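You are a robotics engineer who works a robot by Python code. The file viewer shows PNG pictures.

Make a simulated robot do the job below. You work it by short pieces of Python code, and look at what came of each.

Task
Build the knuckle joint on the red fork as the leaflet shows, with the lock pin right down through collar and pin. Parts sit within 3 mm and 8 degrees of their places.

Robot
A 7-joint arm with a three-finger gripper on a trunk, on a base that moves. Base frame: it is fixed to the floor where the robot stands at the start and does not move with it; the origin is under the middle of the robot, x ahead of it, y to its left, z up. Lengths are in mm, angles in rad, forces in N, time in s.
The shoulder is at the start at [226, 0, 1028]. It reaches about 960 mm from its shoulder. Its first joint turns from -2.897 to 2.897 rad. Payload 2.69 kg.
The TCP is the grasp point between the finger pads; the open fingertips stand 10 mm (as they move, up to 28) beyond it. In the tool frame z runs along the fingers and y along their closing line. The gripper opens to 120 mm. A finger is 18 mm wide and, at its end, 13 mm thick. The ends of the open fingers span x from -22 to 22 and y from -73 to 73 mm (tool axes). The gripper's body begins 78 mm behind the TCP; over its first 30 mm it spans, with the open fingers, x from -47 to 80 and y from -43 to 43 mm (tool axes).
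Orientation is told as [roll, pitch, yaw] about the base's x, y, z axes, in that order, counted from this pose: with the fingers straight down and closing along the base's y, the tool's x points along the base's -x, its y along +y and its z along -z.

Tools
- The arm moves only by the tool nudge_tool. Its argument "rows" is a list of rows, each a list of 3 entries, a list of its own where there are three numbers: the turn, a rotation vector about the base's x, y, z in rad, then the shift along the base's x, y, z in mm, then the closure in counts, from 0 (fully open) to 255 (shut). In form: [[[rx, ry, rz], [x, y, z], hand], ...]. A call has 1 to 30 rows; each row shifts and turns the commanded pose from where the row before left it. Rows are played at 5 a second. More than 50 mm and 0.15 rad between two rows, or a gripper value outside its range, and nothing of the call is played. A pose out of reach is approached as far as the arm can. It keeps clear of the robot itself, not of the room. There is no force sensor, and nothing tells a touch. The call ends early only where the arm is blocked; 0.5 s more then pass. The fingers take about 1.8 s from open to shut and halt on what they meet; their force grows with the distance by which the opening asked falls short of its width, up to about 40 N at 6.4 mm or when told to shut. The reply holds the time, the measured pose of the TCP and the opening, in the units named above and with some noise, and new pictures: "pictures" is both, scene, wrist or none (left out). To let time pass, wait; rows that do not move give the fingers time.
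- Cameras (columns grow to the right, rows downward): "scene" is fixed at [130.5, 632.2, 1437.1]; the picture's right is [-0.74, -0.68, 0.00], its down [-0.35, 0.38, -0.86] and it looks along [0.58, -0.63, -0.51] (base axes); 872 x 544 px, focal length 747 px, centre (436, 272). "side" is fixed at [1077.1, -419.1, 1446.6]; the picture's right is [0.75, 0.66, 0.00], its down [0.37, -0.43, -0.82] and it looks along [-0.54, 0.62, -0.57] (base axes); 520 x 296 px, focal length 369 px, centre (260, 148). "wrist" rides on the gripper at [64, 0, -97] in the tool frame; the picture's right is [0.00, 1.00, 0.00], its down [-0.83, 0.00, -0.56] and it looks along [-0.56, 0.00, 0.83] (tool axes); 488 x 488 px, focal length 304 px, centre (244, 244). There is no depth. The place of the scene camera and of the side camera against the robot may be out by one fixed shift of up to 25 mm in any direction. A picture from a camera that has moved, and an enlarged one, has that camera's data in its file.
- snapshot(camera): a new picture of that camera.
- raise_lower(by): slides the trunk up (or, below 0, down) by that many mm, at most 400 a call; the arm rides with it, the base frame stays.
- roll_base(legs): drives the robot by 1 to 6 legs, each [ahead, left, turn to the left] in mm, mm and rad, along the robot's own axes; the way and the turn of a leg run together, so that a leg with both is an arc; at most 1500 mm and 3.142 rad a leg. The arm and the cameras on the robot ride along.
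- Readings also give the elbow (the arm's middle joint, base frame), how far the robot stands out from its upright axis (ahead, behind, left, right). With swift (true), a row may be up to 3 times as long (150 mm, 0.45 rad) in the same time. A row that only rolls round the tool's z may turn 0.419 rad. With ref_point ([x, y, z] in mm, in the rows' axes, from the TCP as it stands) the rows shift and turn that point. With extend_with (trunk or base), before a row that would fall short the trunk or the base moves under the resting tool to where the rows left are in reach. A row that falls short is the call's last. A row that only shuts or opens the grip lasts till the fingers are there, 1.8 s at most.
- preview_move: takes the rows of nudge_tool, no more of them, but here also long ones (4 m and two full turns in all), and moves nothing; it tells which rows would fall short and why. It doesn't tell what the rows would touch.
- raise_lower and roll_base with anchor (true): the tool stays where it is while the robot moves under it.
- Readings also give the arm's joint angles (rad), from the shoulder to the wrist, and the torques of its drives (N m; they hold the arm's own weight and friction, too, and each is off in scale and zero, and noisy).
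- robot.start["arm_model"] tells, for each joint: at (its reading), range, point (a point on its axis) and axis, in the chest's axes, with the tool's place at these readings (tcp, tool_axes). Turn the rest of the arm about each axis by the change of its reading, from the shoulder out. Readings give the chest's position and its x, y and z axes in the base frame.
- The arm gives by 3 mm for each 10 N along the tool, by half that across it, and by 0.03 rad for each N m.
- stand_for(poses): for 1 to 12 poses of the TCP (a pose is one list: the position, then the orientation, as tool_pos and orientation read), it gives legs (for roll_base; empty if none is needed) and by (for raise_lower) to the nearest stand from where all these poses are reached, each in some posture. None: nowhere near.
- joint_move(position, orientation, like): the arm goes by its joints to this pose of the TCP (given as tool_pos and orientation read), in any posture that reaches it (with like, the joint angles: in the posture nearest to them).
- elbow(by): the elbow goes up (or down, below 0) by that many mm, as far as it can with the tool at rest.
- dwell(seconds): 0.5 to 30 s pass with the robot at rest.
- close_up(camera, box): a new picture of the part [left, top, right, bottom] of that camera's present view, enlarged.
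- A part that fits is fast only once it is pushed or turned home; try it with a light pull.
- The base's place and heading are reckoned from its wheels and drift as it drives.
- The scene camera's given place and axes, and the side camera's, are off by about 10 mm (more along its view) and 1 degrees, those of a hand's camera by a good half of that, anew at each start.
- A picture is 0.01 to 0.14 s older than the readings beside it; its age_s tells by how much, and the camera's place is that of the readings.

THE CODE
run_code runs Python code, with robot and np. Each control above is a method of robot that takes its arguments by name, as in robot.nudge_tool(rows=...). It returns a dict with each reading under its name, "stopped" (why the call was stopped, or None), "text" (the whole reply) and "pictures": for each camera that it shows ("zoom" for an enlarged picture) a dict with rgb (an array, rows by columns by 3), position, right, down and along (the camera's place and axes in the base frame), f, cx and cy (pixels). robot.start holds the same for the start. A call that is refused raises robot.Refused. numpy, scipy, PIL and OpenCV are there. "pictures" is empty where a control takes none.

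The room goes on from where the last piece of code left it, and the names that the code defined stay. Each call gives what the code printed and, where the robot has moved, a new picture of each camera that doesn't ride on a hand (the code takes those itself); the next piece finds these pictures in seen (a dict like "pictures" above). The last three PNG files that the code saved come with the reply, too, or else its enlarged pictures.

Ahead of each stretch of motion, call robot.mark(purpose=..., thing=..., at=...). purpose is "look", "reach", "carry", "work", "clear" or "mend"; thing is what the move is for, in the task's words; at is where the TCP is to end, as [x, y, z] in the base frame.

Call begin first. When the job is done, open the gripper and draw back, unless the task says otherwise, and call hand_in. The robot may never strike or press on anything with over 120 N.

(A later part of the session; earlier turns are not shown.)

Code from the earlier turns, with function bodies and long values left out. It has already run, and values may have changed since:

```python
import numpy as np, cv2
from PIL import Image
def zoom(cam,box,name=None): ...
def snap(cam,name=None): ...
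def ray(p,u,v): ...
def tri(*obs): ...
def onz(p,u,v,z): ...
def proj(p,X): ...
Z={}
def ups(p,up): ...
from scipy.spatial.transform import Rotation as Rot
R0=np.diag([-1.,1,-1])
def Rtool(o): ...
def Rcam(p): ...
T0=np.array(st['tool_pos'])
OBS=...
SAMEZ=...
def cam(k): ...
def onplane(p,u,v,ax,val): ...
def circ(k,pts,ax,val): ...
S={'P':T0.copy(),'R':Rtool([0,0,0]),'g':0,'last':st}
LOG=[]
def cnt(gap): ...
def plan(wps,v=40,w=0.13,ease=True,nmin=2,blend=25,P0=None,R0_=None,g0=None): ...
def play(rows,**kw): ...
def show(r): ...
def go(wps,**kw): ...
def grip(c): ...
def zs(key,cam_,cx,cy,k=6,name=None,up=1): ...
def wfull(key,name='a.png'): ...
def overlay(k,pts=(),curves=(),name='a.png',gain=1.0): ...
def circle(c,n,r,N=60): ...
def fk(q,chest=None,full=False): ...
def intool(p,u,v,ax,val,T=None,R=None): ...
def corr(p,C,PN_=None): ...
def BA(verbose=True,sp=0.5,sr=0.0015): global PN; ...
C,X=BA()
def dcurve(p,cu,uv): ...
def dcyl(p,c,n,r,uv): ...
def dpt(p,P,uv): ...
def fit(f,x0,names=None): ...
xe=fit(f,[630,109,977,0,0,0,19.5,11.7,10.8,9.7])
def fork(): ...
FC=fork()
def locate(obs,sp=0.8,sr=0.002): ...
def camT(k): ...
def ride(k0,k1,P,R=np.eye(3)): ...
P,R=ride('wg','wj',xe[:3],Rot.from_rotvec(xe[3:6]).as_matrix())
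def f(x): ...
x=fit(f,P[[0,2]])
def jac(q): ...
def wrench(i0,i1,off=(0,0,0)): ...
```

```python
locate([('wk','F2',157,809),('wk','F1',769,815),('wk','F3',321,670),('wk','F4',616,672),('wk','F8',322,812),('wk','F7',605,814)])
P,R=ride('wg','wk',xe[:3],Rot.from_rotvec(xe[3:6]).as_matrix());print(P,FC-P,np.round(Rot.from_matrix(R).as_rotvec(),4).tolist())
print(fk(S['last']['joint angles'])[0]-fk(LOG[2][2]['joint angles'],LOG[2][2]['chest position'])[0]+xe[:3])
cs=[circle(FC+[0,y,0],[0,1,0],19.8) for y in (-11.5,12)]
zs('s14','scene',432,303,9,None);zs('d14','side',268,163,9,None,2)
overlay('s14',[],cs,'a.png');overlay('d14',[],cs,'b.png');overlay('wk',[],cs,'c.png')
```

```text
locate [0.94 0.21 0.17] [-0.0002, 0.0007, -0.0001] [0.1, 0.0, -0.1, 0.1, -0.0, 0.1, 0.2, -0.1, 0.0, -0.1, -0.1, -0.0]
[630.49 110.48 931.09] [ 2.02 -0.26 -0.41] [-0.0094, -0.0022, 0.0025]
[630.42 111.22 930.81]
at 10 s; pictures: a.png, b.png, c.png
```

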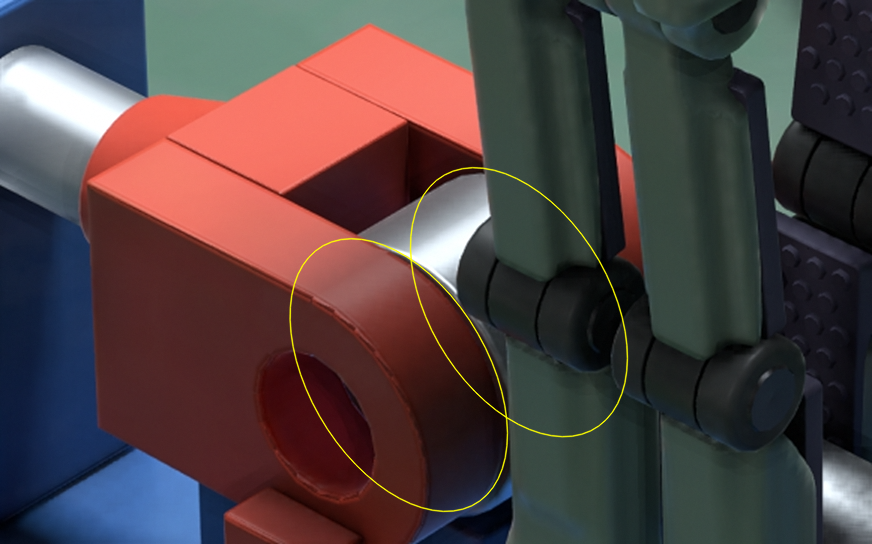

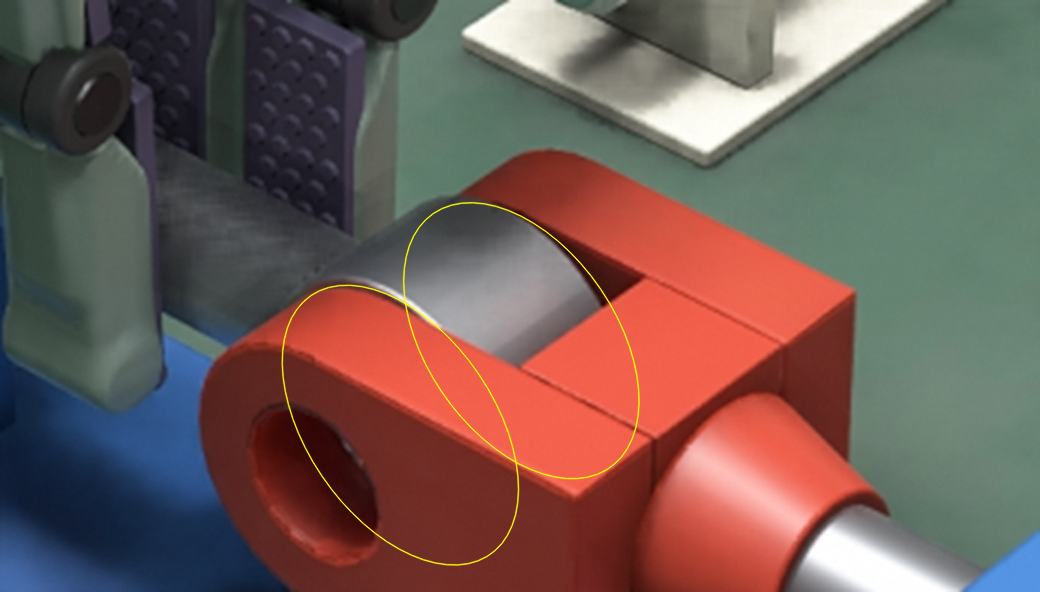

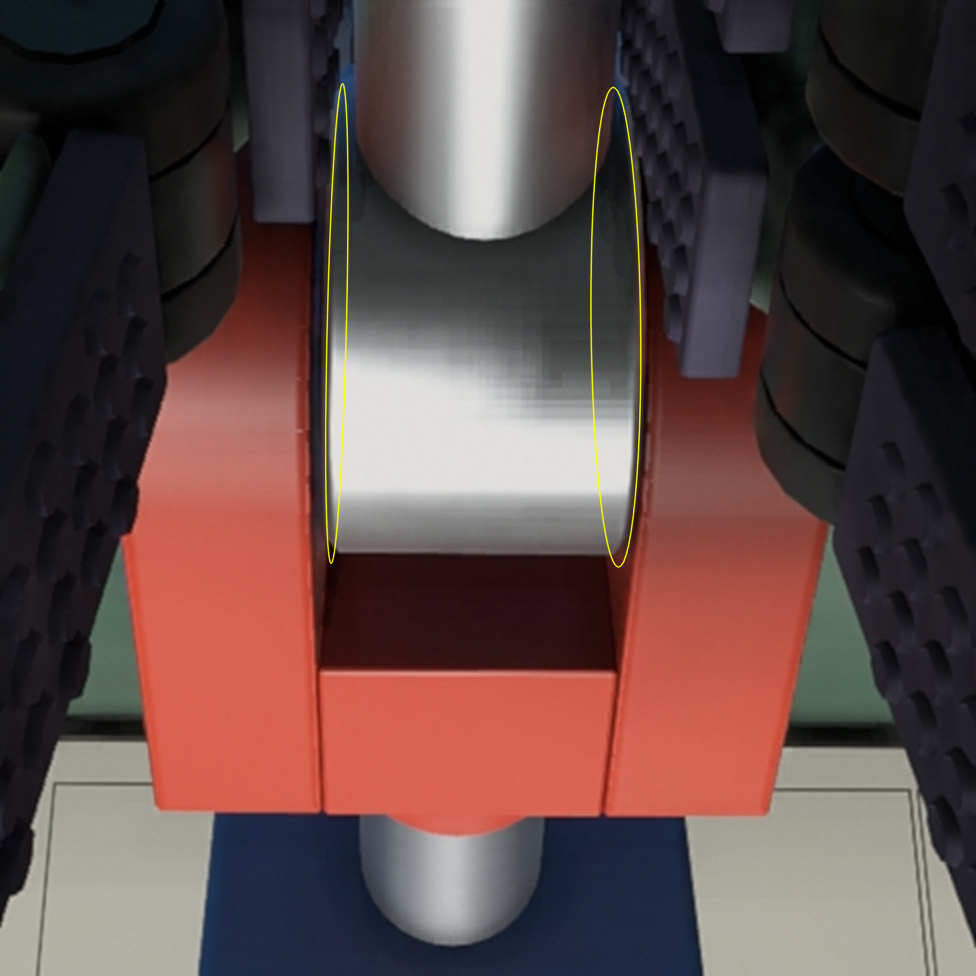

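```python
r=go([(S['P']+[2.0,-0.8,-0.3],None,None)],nmin=2)
zs('wl','wrist',254,345,3,None,2)
zs('s15','scene',432,303,9,None);zs('d15','side',268,163,9,None,2)
overlay('s15',[],cs,'a.png');overlay('d15',[],cs,'b.png');Image.fromarray(Z['wl']['rgb']).save('c.png')
```

```text
t 10.8 cmd [581.8 109.2 943. ] meas [583.3, 109.5, 944.5] d [1.5 0.3 1.5] ori [0.001, 0.004, 0.002] dR [-0.003, 0.003, -0.003] gap 19.6
  q [0.853, 1.878, -1.286, 2.15, -1.155, 1.628, -1.791] tau [-0.06, 9.21, 9.98, -6.4, -0.32, 0.0, -0.19] elbow [475.6, -236.3, 1147.6] chest [126.5, -0.2, 1026.7]
at 11 s; pictures: scene, side, a.png, b.png, c.png
```

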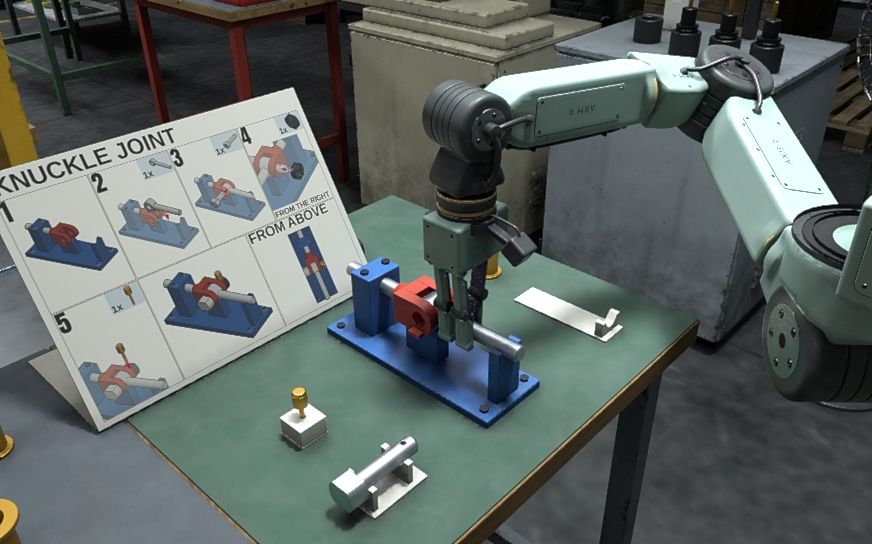

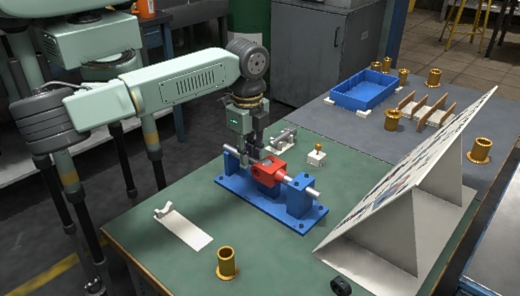

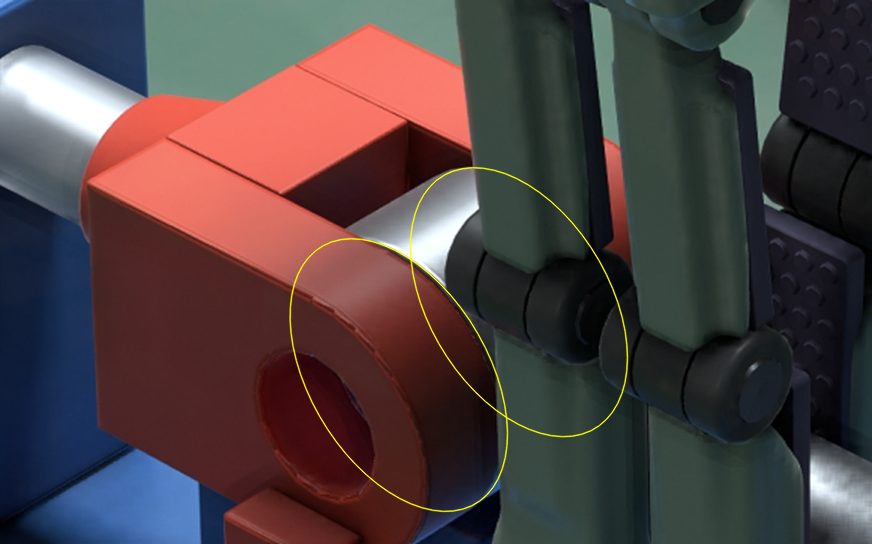

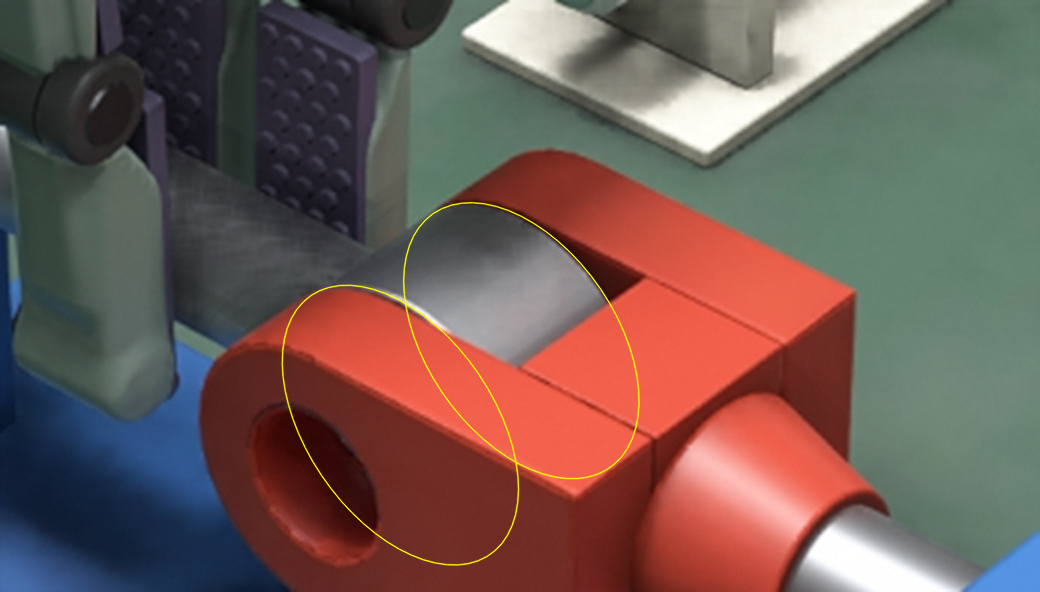

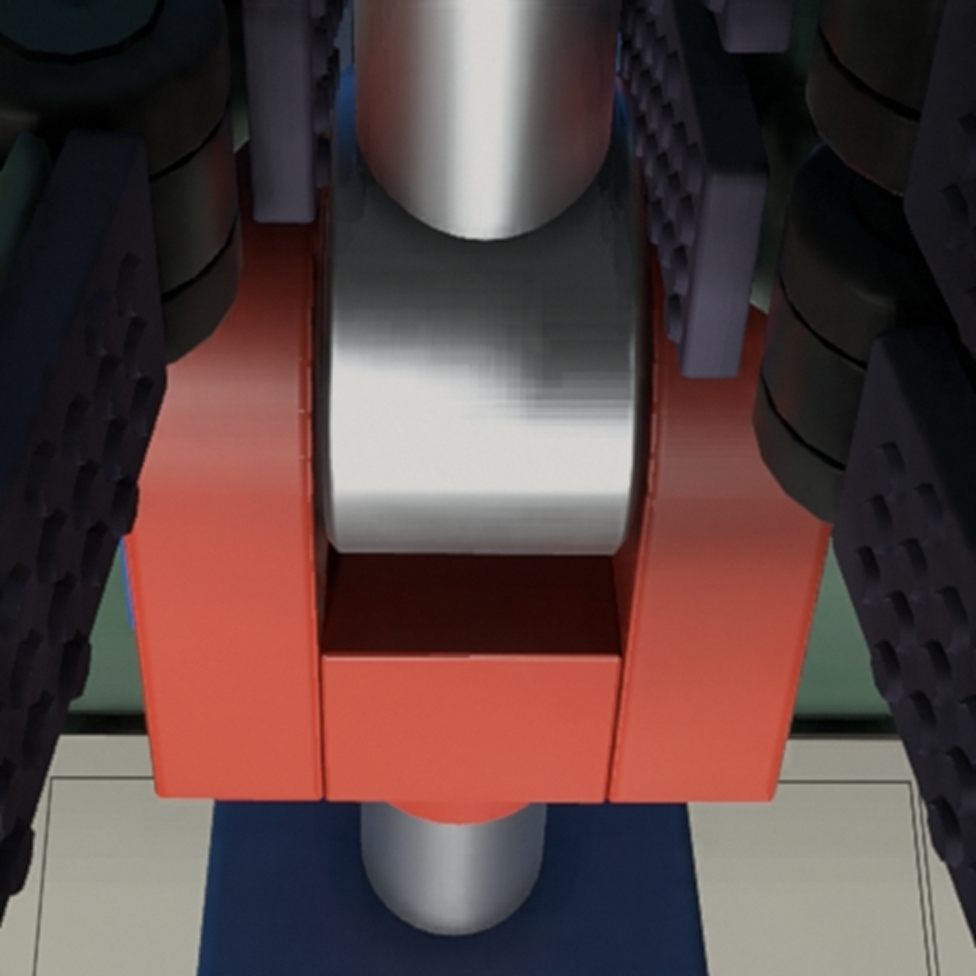

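```python
zs('s16','scene',380,478,6,'a.png')
zs('d16','side',282,138,9,'b.png',2)
for n in ('H1','H2','H3','H4','PH','PT1','LK','K1','K2','K3','K4'): print(n,X[n])
# things round the pin
sc=snap('scene');sc['cam']='scene';sc['pose']=0;Z['sf']=sc
sd=snap('side');sd['cam']='side';sd['pose']=0;Z['df']=sd
print('table edge',onz(cam('sf'),130,422,850),onz(cam('sf'),255,543,850))
print('bush',onz(cam('df'),392,128,850),onz(cam('df'),479,160,850),'bin',onz(cam('df'),360,118,850),onz(cam('df'),325,100,850))
print('leaflet top',onplane(cam('sf'),293,88,1,35),onplane(cam('sf'),353,298,1,35))
```

```text
H1 [542.97 350.66 893.38]
H2 [521.24 350.47 893.14]
H3 [521.16 329.44 893.51]
H4 [542.48 329.89 893.7 ]
PH [532.26 265.23 890.35]
PT1 [507.3  256.22 853.51]
LK [653.72 300.53 911.9 ]
K1 [670.25 318.88 876.17]
K2 [634.51 317.67 876.13]
K3 [634.66 282.87 876.17]
K4 [669.95 282.73 876.18]
table edge [816.92 422.84 850.  ] [572.01 425.25 850.  ]
bush [726.85 604.08 850.  ] [978.35 599.98 850.  ] bin [621.37 595.41 850.  ] [464.97 629.81 850.  ]
leaflet top [ 972.03   35.   1115.79] [876.27  35.   806.4 ]
at 11 s; pictures: a.png, b.png
```

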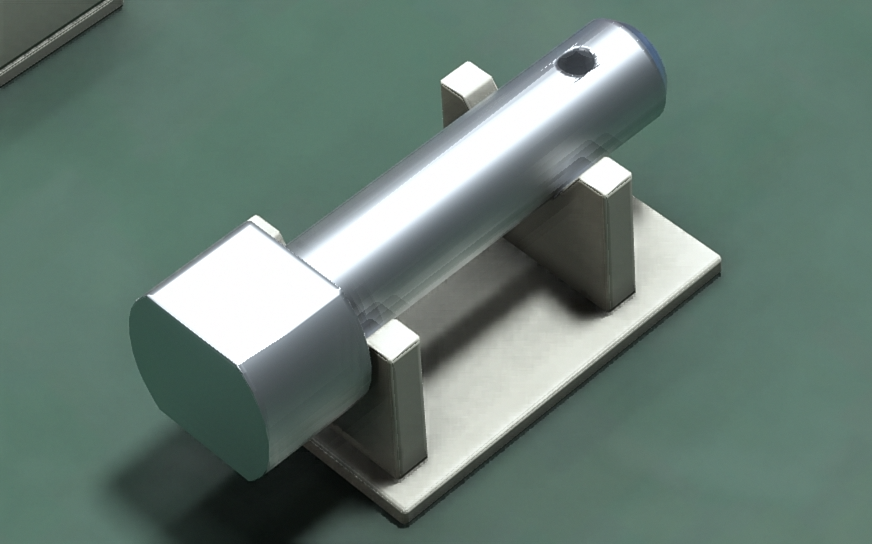

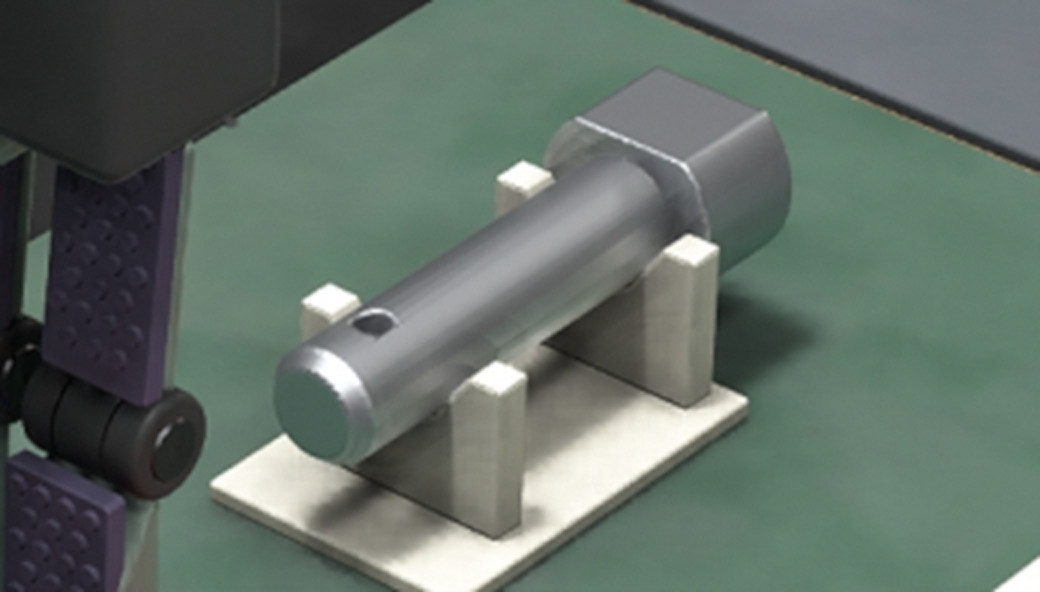

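```python
print('post -x near head: outer corner +y',tri((cam('s16'),392,361),(cam('d16'),525,160)),' -y',tri((cam('s16'),420,337),(cam('d16'),497,177)))
print('post +x near head: outer -y',tri((cam('s16'),256,215),(cam('d16'),694,266)))
print('post -x near tip',tri((cam('s16'),608,196),(cam('d16'),331,283)),tri((cam('s16'),632,174),(cam('d16'),303,300)))
print('post +x near tip',tri((cam('s16'),441,79),(cam('d16'),526,376)),tri((cam('s16'),468,61),(cam('d16'),500,394)))
def f(x):
    c=x[:3];R=Rot.from_rotvec(x[3:6]).as_matrix();Rh,hl,hf,rs,L,yh=x[6:12];ex,ey,ez=R.T;a=np.sqrt(Rh**2-hf**2)
    s,d=cam('s16'),cam('d16')
    return [dpt(s,c+hl*ey+a*ex+hf*ez,[147,296]),dpt(s,c+hl*ey-a*ex+hf*ez,[238,366]),dpt(s,c+hl*ey-a*ex-hf*ez,[251,481]),dpt(s,c+hl*ey+a*ex-hf*ez,[161,410]),
      dpt(s,c-a*ex+hf*ez+.5*ey,[341,290]),dpt(s,c+a*ex+hf*ez+.5*ey,[250,222]),
      dpt(d,c+hl*ey+a*ex+hf*ez,[766,111]),dpt(d,c+hl*ey-a*ex+hf*ez,[658,67]),dpt(d,c+a*ex+hf*ez+.5*ey,[685,165]),dpt(d,c-a*ex+hf*ez+.5*ey,[577,117]),
      dcurve(s,circle(c+hl*ey,ey,Rh),[(129,325),(138,370),(262,410),(269,450)]),
      dcyl(s,c,ey,rs,[(290,243),(580,28),(400,313),(655,120)]),dcyl(d,c,ey,rs,[(590,160),(300,347),(400,435)]),
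      dpt(s,c-yh*ey+rs*ez*.98,[576,62]),dpt(d,c-yh*ey+rs*ez*.98,[375,321]),dpt(d,c-L*ey,[313,414])]
xp=fit(f,[532,328.5,880.5,0,0,0,16.7,22,12.8,9.7,77,63])
```

```text
post -x near head: outer corner +y (array([512.21, 327.33, 882.59]), [0.3, 0.3])  -y (array([512.29, 320.63, 882.56]), [0.0, 0.0])
post +x near head: outer -y (array([552.06, 320.57, 882.21]), [0.0, 0.0])
post -x near tip (array([512.13, 278.57, 882.47]), [0.5, 0.5]) (array([512.33, 272.11, 882.54]), [0.1, 0.1])
post +x near tip (array([552.13, 278.21, 882.5 ]), [0.1, 0.1]) (array([552.05, 271.92, 882.28]), [0.0, 0.0])
fit [532.116, 328.541, 880.386, -0.0, 0.003, 0.002, 16.931, 22.024, 12.965, 9.963, 77.509, 63.205]
 res [[0.1, -0.0], [0.0, 0.1], [-0.2, 0.0], [-0.1, 0.0], [-0.2, -0.1], [-0.1, -0.0], [0.1, 0.1], [0.0, -0.2], [-0.1, -0.0], [-0.2, 0.1], [0.0, 0.2, 0.2, -0.2], [-0.0, 0.1, -0.2, 0.2], [-0.0, -0.2, -0.0], [-0.2, 0.0], [-0.1, 0.2], [0.0, 0.0]]
at 11 s; pictures: none, as the robot has not moved
```

```python
def Rz(a): return Rot.from_rotvec([0,0,a]).as_matrix()
Rpin=Rtool([0,0,-np.pi/2])
P0=S['P'].copy()
rows1=[[[0,0,0],[0,0,0],cnt(52)]]
rows2=plan([(P0+[0,0,48],None,None),([556,230,992],Rtool([0,0,-0.85]),None),([532,345,960],Rtool([0,0,-1.5]),None),([531.5,352,930],Rpin,None)],v=38,w=0.14,g0=cnt(52),blend=18)
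print(len(rows2),robot.preview_move(rows=rows1+rows2)['text'])
robot.mark(purpose='clear',thing='eye rod',at=list(P0+[0,0,48]))
play(rows1)
robot.mark(purpose='reach',thing='pin',at=[532,351,898])
r=play(rows2)
wfull('wm','a.png')
zs('s17','scene',440,315,6,'b.png')
```

```text
15 every row is in reach
t 11.8 cmd [581.8 109.2 943. ] meas [583.7, 109.1, 943.8] d [ 1.9 -0.1  0.8] ori [0.001, 0.003, 0.003] dR [-0.003, 0.002, -0.002] gap 51.7
  q [0.853, 1.876, -1.29, 2.152, -1.159, 1.627, -1.791] tau [0.17, 9.05, 9.91, -5.03, 0.05, 0.0, -0.06] elbow [475.6, -236.3, 1147.6] chest [126.5, -0.3, 1026.7]
t 15.3 cmd [531.5 352.  930. ] meas [533.1, 351.6, 933.3] d [ 1.6 -0.4  3.3] ori [-0.002, -0.007, -1.572] dR [-0.007, 0.002, -0.0012] gap 51.7
  q [0.119, 1.922, -1.466, 1.85, -1.203, 1.578, 0.18] tau [-0.09, 10.32, 11.14, -4.46, -0.2, -0.05, -0.1] elbow [564.6, -3.9, 1157.7] chest [124.3, -0.1, 1028.2]
at 15 s; pictures: scene, side, a.png, b.png
```

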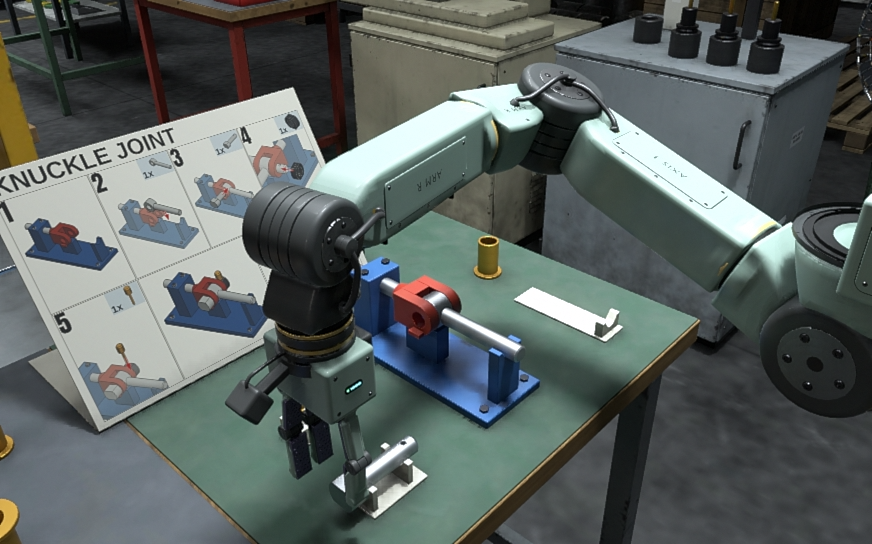

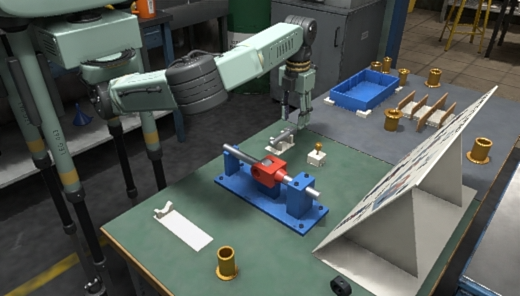

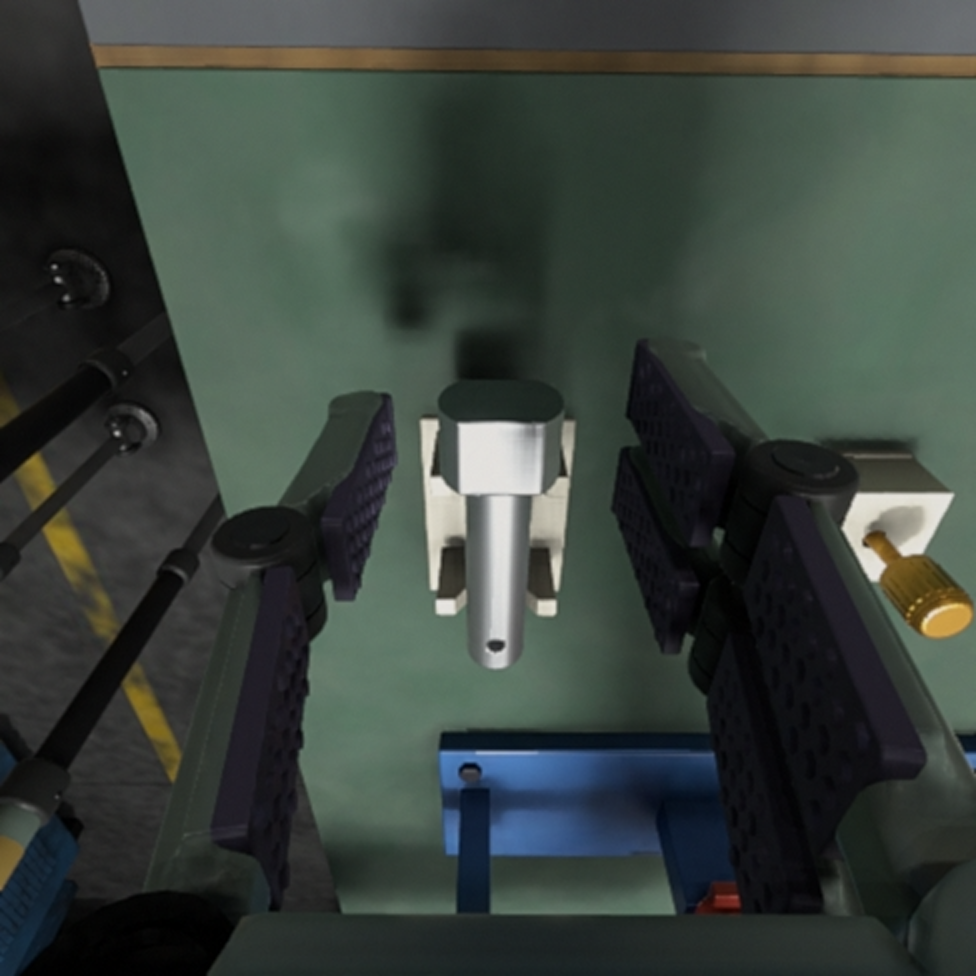

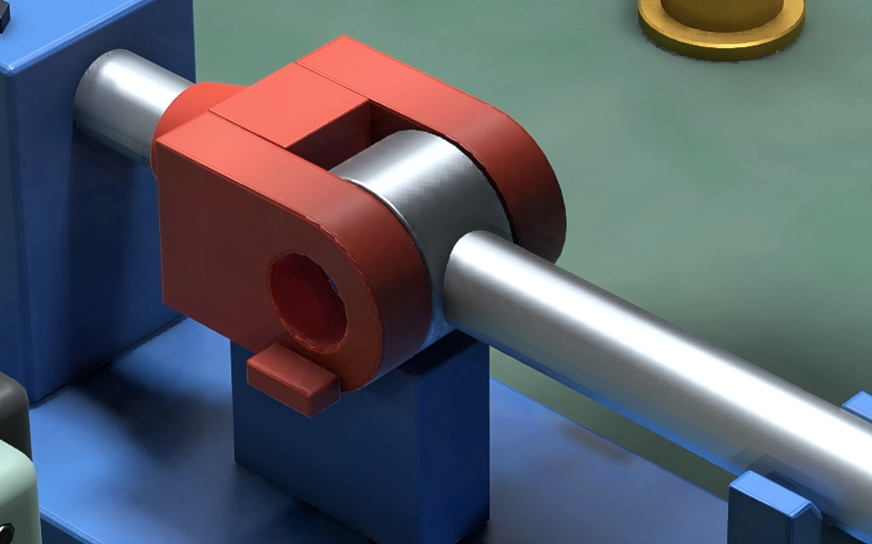

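```python
zs('wn','wrist',255,255,2.6,'a.png',2)
zs('wo','wrist',430,280,4.2,'b.png',2)
zs('s18','scene',350,465,5,'c.png')
```

```text
at 15 s; pictures: a.png, b.png, c.png
```

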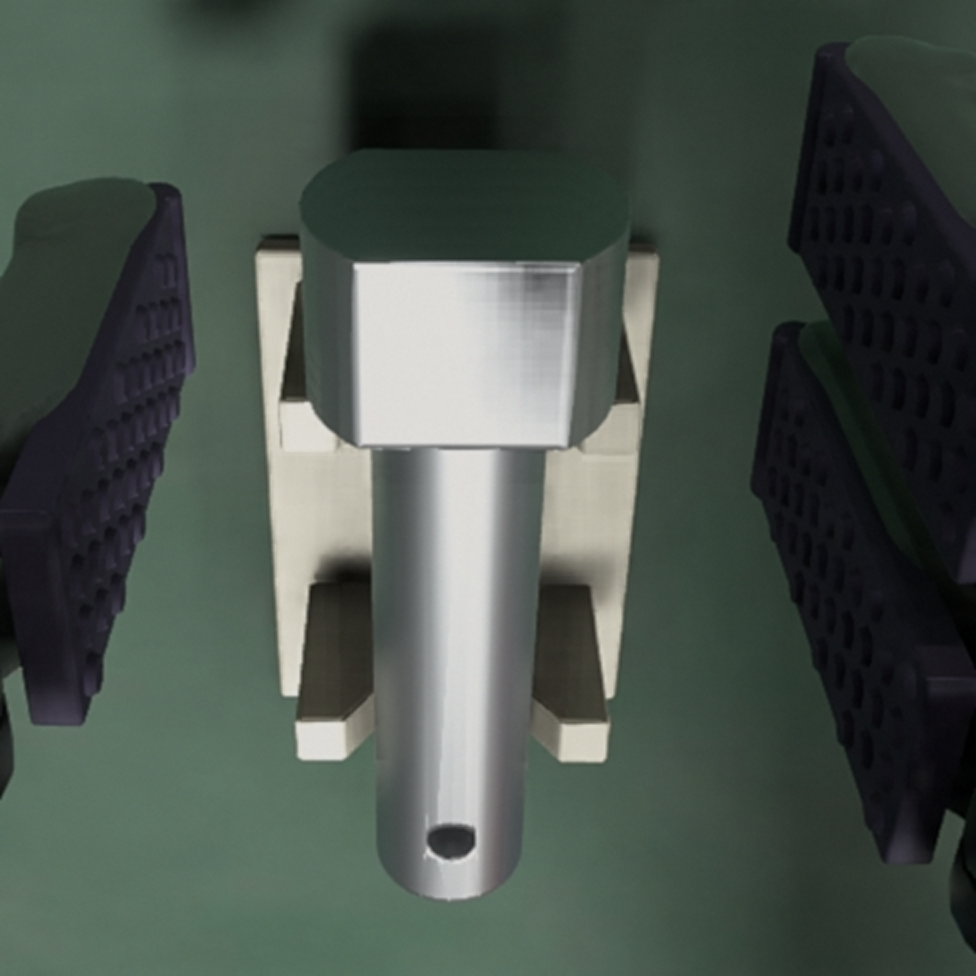

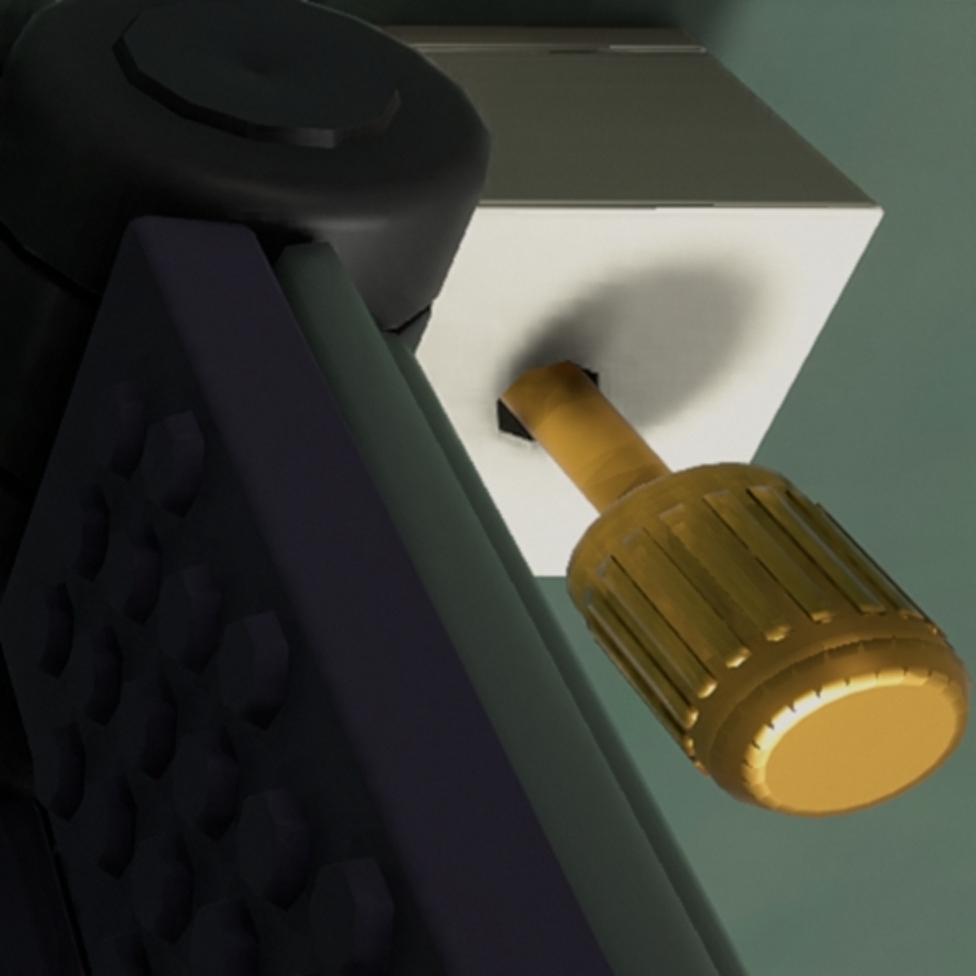

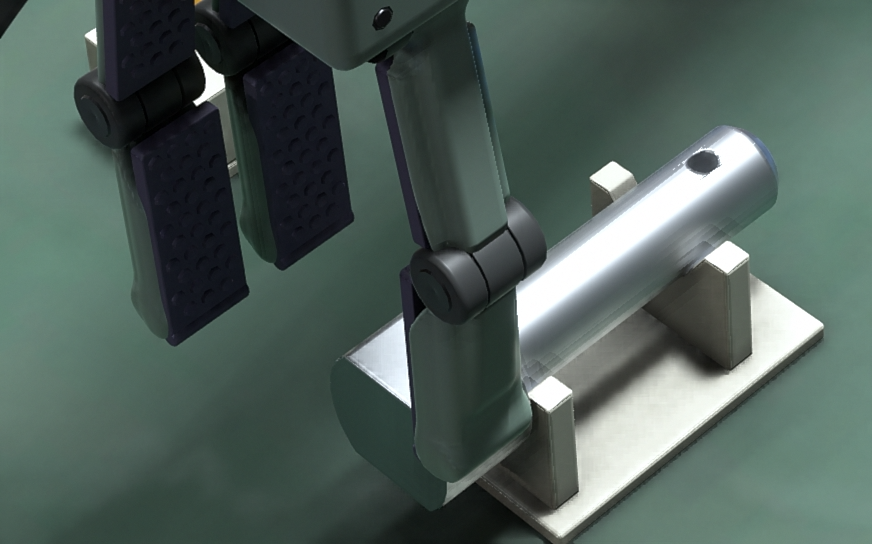

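```python
OBS['H1']=[('s16',147,296),('d16',766,111),('wn',582,263)]
OBS['H2']=[('s16',238,366),('d16',658,67),('wn',353,261)]
OBS['H3']=[('s16',341,290),('d16',577,117),('wn',359,446)]
OBS['H4']=[('s16',250,222),('d16',685,165),('wn',569,448)]
OBS['PH']=[('s16',576,62),('d16',375,321),('wn',451,842)]
OBS['R1']=[('s16',392,361),('d16',525,160),('wn',280,401)]
OBS['R2']=[('s16',632,174),('d16',303,300),('wn',298,759)]
OBS['R3']=[('s16',468,61),('d16',500,394),('wn',606,761)]
OBS['PT1'].append(('wn',281,695))
OBS['LK'].append(('wo',860,745));OBS['K1'].append(('wo',883,207))
OBS['B5'].append(('wm',470,774));OBS['P3'].append(('wm',440,750));OBS['P2'].append(('wm',446,855))
SAMEZ+= [['H1','H2','H3','H4'],['R1','R2','R3']]
C,X=BA()
for n in ('F1','F2','F3','F4','H1','H2','H3','H4','R1','PH','LK','CH'): print(n,X[n])
FC=fork();print(FC)
tips=[tri((cam('wn'),*a),(cam('s18'),*b)) for a,b in (((820,45),(175,345)),((790,248),(248,294)),((777,325),(283,269)),((752,487),(353,219)))]
for t in tips: print(t)
print('thumb',[onz(cam('wn'),u,v,np.mean([t[0][2] for t in tips])) for u,v in ((180,187),(196,368))])
T,R=fk(S['last']['joint angles']);print(T,np.round(Rot.from_matrix(R@S['R'].T).as_rotvec(),4).tolist())
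for k in ('w1','wb','wg','wn'):
    p,r_=camT(k);Rc=LOG[Z[k]['pose']-1][1] if Z[k]['pose'] else R0;Pc=LOG[Z[k]['pose']-1][0] if Z[k]['pose'] else T0
    print(k,Rc.T@(p-Pc),np.round(Rc.T@r_,4).tolist())
```

```text
cost 34.903401683686226 430
[[-5.501, 15.527, -15.5573, -0.0003, -0.0099, 0.0046], [9.0622, -5.5867, 17.9222, 0.0079, -0.0052, 0.0021], [-6.0137, -3.5282, -0.7845, -0.0015, 0.0039, -0.0051]]
[ -5.66  16.36  -5.29  60.55   9.84 -36.82   8.83  12.61]
[(('BU', 'wf'), -2.8), (('fing', 'w5', -1, -1, 0), -1.9)]
pose 0 [ 0.44 -0.01 -0.27] [0.0001, 0.0009, 0.0004]
pose 1 [0.19 0.25 0.2 ] [-0.0003, 0.0002, 0.0]
pose 2 [-0.44 -0.19  0.12] [0.0002, -0.0003, -0.0003]
pose 3 [-0.26 -0.05 -0.05] [-0.0001, -0.0006, -0.0011]
pose 9 [-0.01 -0.05 -0.02] [0.0, -0.0, 0.0006]
F1 [674.   137.2  950.81]
F2 [674.16  82.74 950.72]
F3 [653.05  97.66 950.71]
F4 [652.32 122.21 950.8 ]
H1 [542.64 350.17 894.13]
H2 [520.78 350.13 894.17]
H3 [520.95 328.53 894.08]
H4 [542.67 328.55 894.08]
R1 [511.86 326.79 883.16]
PH [531.69 265.02 891.  ]
LK [653.51 300.57 912.26]
CH [909.02  -2.3  881.92]
fit [632.219, 931.076, 11.015, 19.705]
 res [[0.4, -0.3, 0.0, -0.3, -0.8, 0.2, 0.7, 0.6], [-0.2, -0.0, 0.1, -0.2, -0.5, -0.1, -0.1], [-0.3, -0.4, -0.3, 0.4, 0.7, -0.2, -0.5, -0.1], [-0.4, -0.0, -0.0, 0.2, 0.1, 0.0], [0.1, -0.4, -0.0, 0.1, 0.5]]
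[632.22 109.97 931.08]
(array([559.08, 376.5 , 906.1 ]), [0.1, 0.1])
(array([559.14, 358.72, 906.21]), [0.4, 0.4])
(array([559.05, 350.6 , 906.31]), [0.0, 0.0])
(array([558.91, 333.13, 906.81]), [0.1, 0.1])
thumb [array([506.86, 363.5 , 906.36]), array([506.91, 345.51, 906.36])]
[531.13 353.22 932.64] [-0.0078, 0.0004, -0.0012]
w1 [ 65.2   -5.6  -95.72] [[0.0116, -0.8303, -0.5572], [0.9999, 0.0093, 0.007], [-0.0006, -0.5572, 0.8304]]
wb [ 64.94  -4.24 -95.49] [[0.0097, -0.8327, -0.5536], [1.0, 0.0087, 0.0043], [0.0013, -0.5536, 0.8328]]
wg [ 64.83  -6.48 -95.91] [[0.0086, -0.8317, -0.5552], [1.0, 0.0072, 0.0047], [0.0001, -0.5553, 0.8317]]
wn [ 69.68  -4.04 -98.17] [[0.0109, -0.8269, -0.5623], [0.9999, 0.0093, 0.0057], [0.0005, -0.5623, 0.8269]]
at 15 s; pictures: none, as the robot has not moved
```

```python
r=go([(S['P']+[-1.2,-4.5,-36],Rot.from_rotvec([0.006,0,0]).as_matrix()@S['R'],cnt(47))],v=14)
zs('wp','wrist',255,290,2.2,'a.png',2)
zs('s19','scene',350,485,5,'c.png')
```

```text
t 16.7 cmd [530.3 347.5 894. ] meas [529.7, 349.4, 894.3] d [-0.6  1.9  0.3] ori [0.0, 0.006, -1.57] dR [0.0, -0.0, 0.0008] gap 47.3
  q [0.14, 1.876, -1.52, 1.913, -1.267, 1.511, 0.202] tau [0.7, 11.46, 11.53, -3.81, 0.03, 0.12, -0.03] elbow [570.7, -13.1, 1139.6] chest [124.3, 0.0, 1028.1]
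at 17 s; pictures: scene, side, a.png, c.png
```

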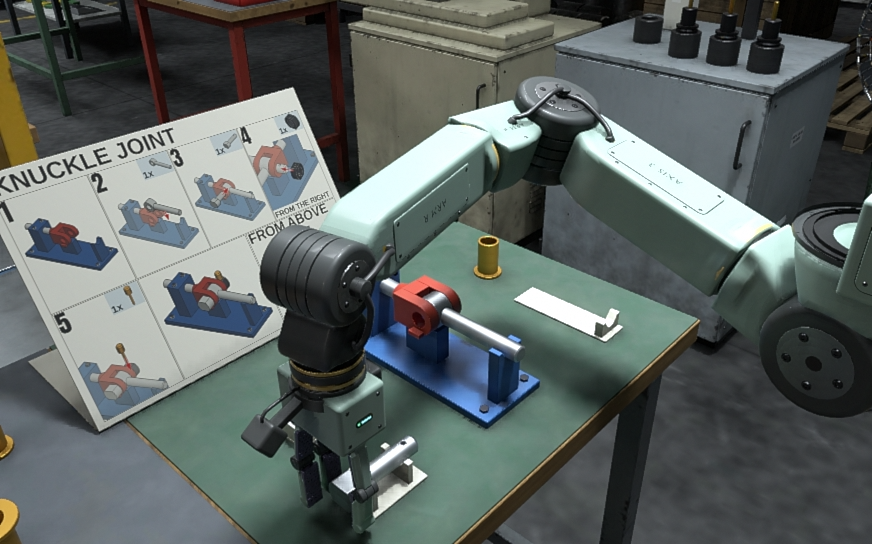

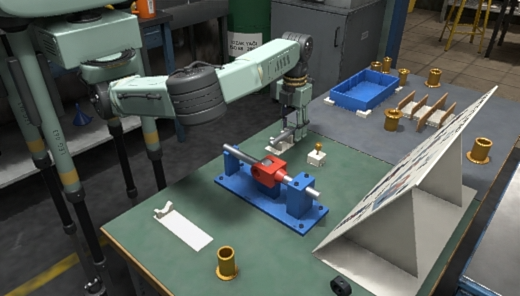

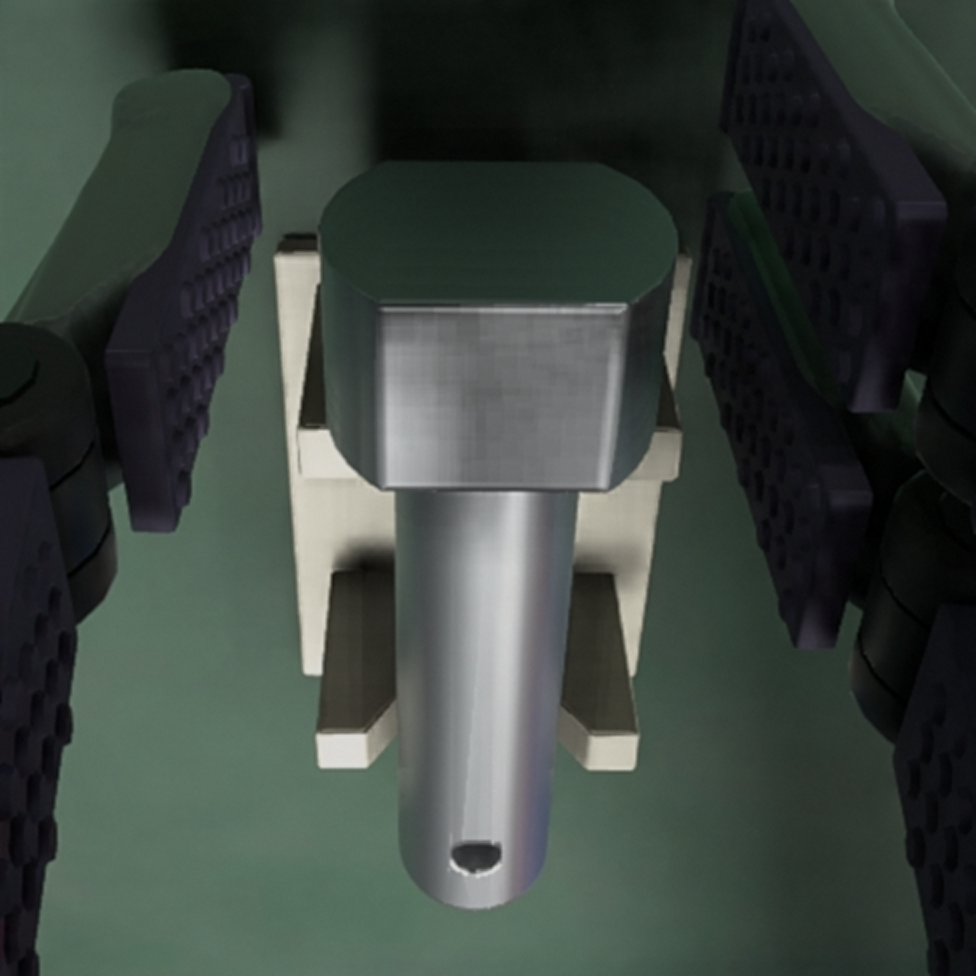

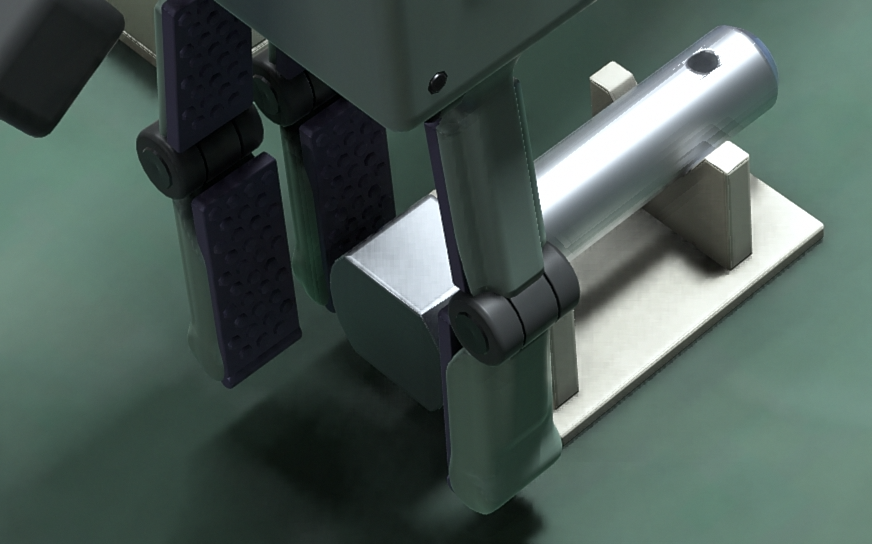

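```python
locate([('wp','H1',629,304),('wp','H2',379,303),('wp','H3',386,488),('wp','H4',606,491),('wp','PH',476,858),('wp','R1',299,428),('wp','R2',317,766),('wp','R3',635,770),('wp','PT1',304,674)])
tipC=(np.mean([t[0] for t in tips],0)-[25.9+0.15,0,0])
def tip(k): return ride('wn',k,tipC,Rtool([0,0,-np.pi/2]))
for t in tips: print(ride('wn','wp',t[0])[0])
print(tip('wp')[0])
print(tri((cam('wp'),720,127),(cam('s19'),301,336)))
```

```text
locate [-1.14  0.49 -0.54] [0.0001, -0.0004, -0.0008] [0.0, 0.0, -0.2, -0.0, -0.4, 0.1, 0.3, -0.0, 0.0, -0.1, -0.1, 0.1, 0.3, 0.3, -0.0, 0.0, -0.1, -0.2]
[557.15 371.56 867.15]
[557.21 353.78 867.06]
[557.12 345.65 867.06]
[556.98 328.18 867.36]
[531.06 349.79 867.16]
(array([554.83, 353.86, 866.78]), [0.2, 0.2])
at 17 s; pictures: none, as the robot has not moved
```

```python
r=play([[[0,0,0],[0.6,0.3,0],cnt(40)],[[0,0,0],[0,0,0],cnt(26)]])
zs('wq','wrist',255,290,2.2,'a.png',2)
zs('s20','scene',350,485,5,'c.png')
```

```text
t 18.2 cmd [530.9 347.8 894. ] meas [530.2, 349.3, 894.7] d [-0.7  1.5  0.7] ori [0.0, 0.006, -1.57] dR [0.0, -0.0, 0.0008] gap 33.1
  q [0.14, 1.876, -1.518, 1.911, -1.267, 1.513, 0.201] tau [-0.07, 10.74, 11.09, -4.05, 0.01, 0.03, -0.09] elbow [570.7, -13.1, 1139.6] chest [124.3, 0.0, 1028.1]
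at 18 s; pictures: scene, side, a.png, c.png
```

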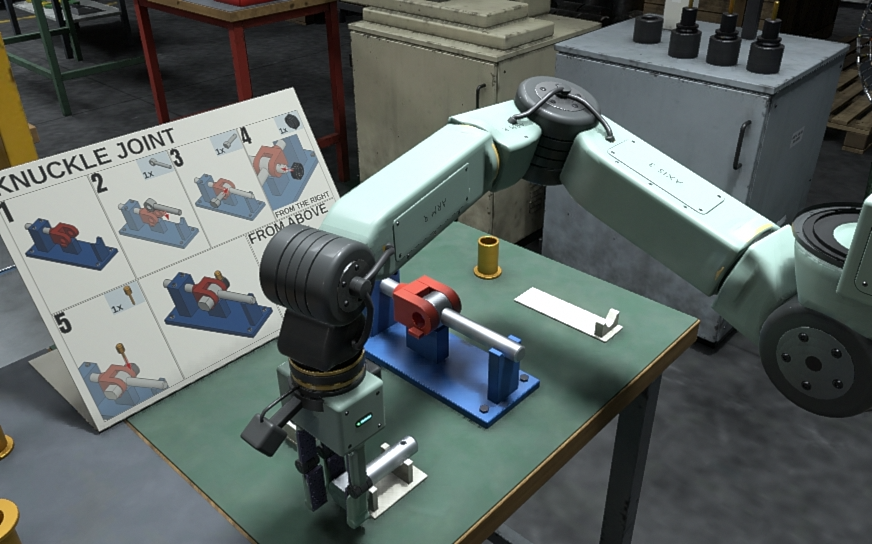

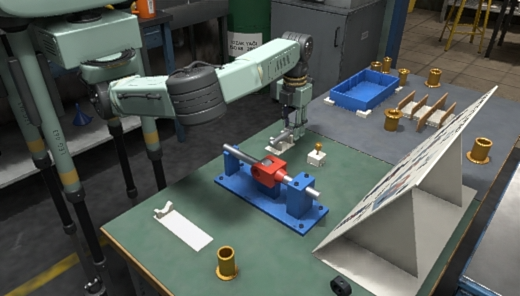

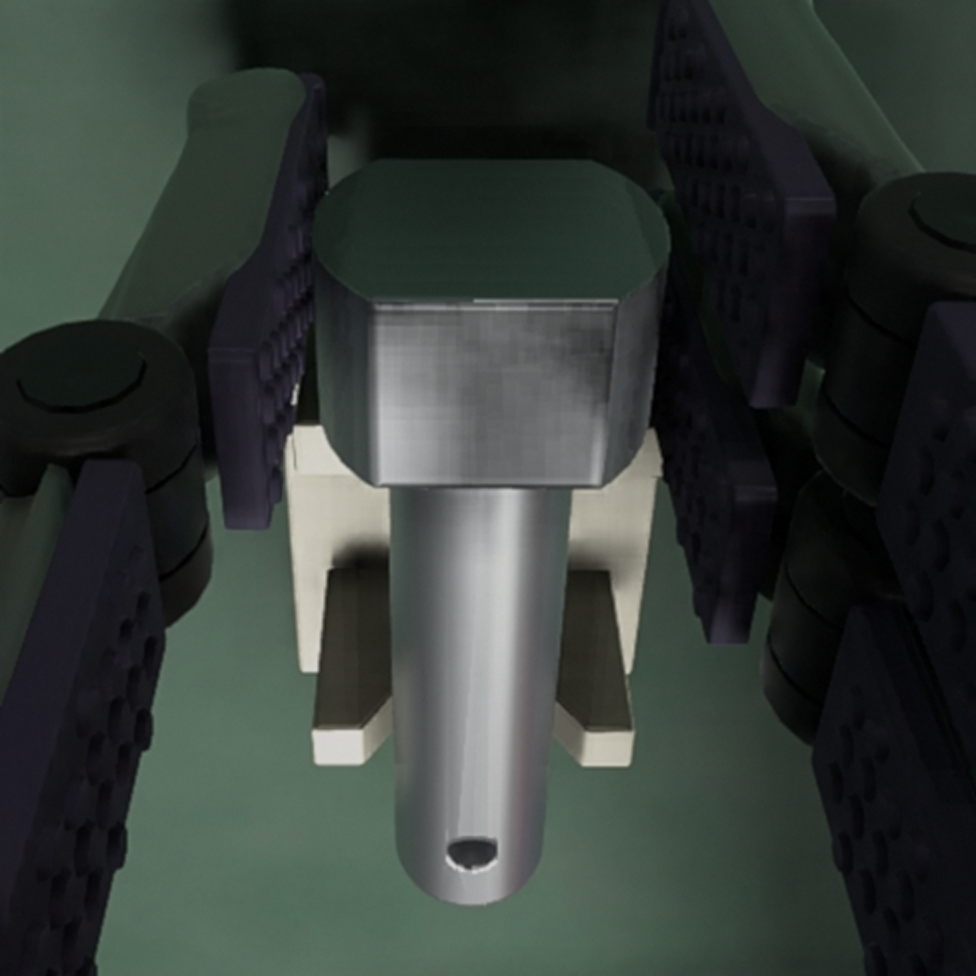

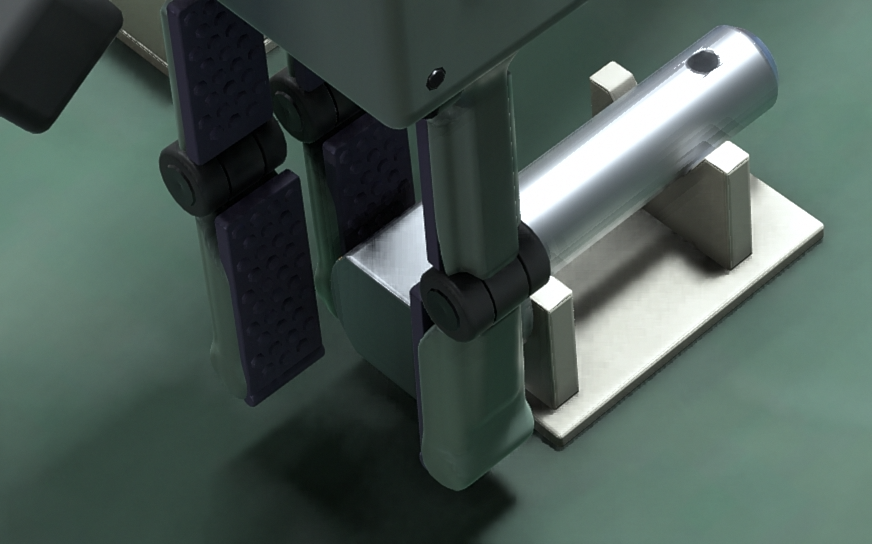

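```python
Pg=S['P'].copy()
robot.mark(purpose='carry',thing='pin',at=list(Pg+[100.5,-108,50]))
r=go([(Pg+[0,0,16],None,None)],v=9)
zs('wr','wrist',255,290,2.2,'a.png',2)
zs('s21','scene',365,465,5,'c.png')
```

```text
t 19.3 cmd [530.9 347.8 910. ] meas [532.2, 346.6, 911.2] d [ 1.3 -1.2  1.2] ori [0.0, 0.014, -1.569] dR [0.008, 0.0, 0.0018] gap 33.1
  q [0.148, 1.892, -1.489, 1.902, -1.243, 1.527, 0.19] tau [0.17, 11.85, 12.03, -5.07, 0.24, 0.5, 0.07] elbow [566.4, -16.7, 1142.8] chest [124.5, 0.1, 1028.1]
at 19 s; pictures: scene, side, a.png, c.png
```

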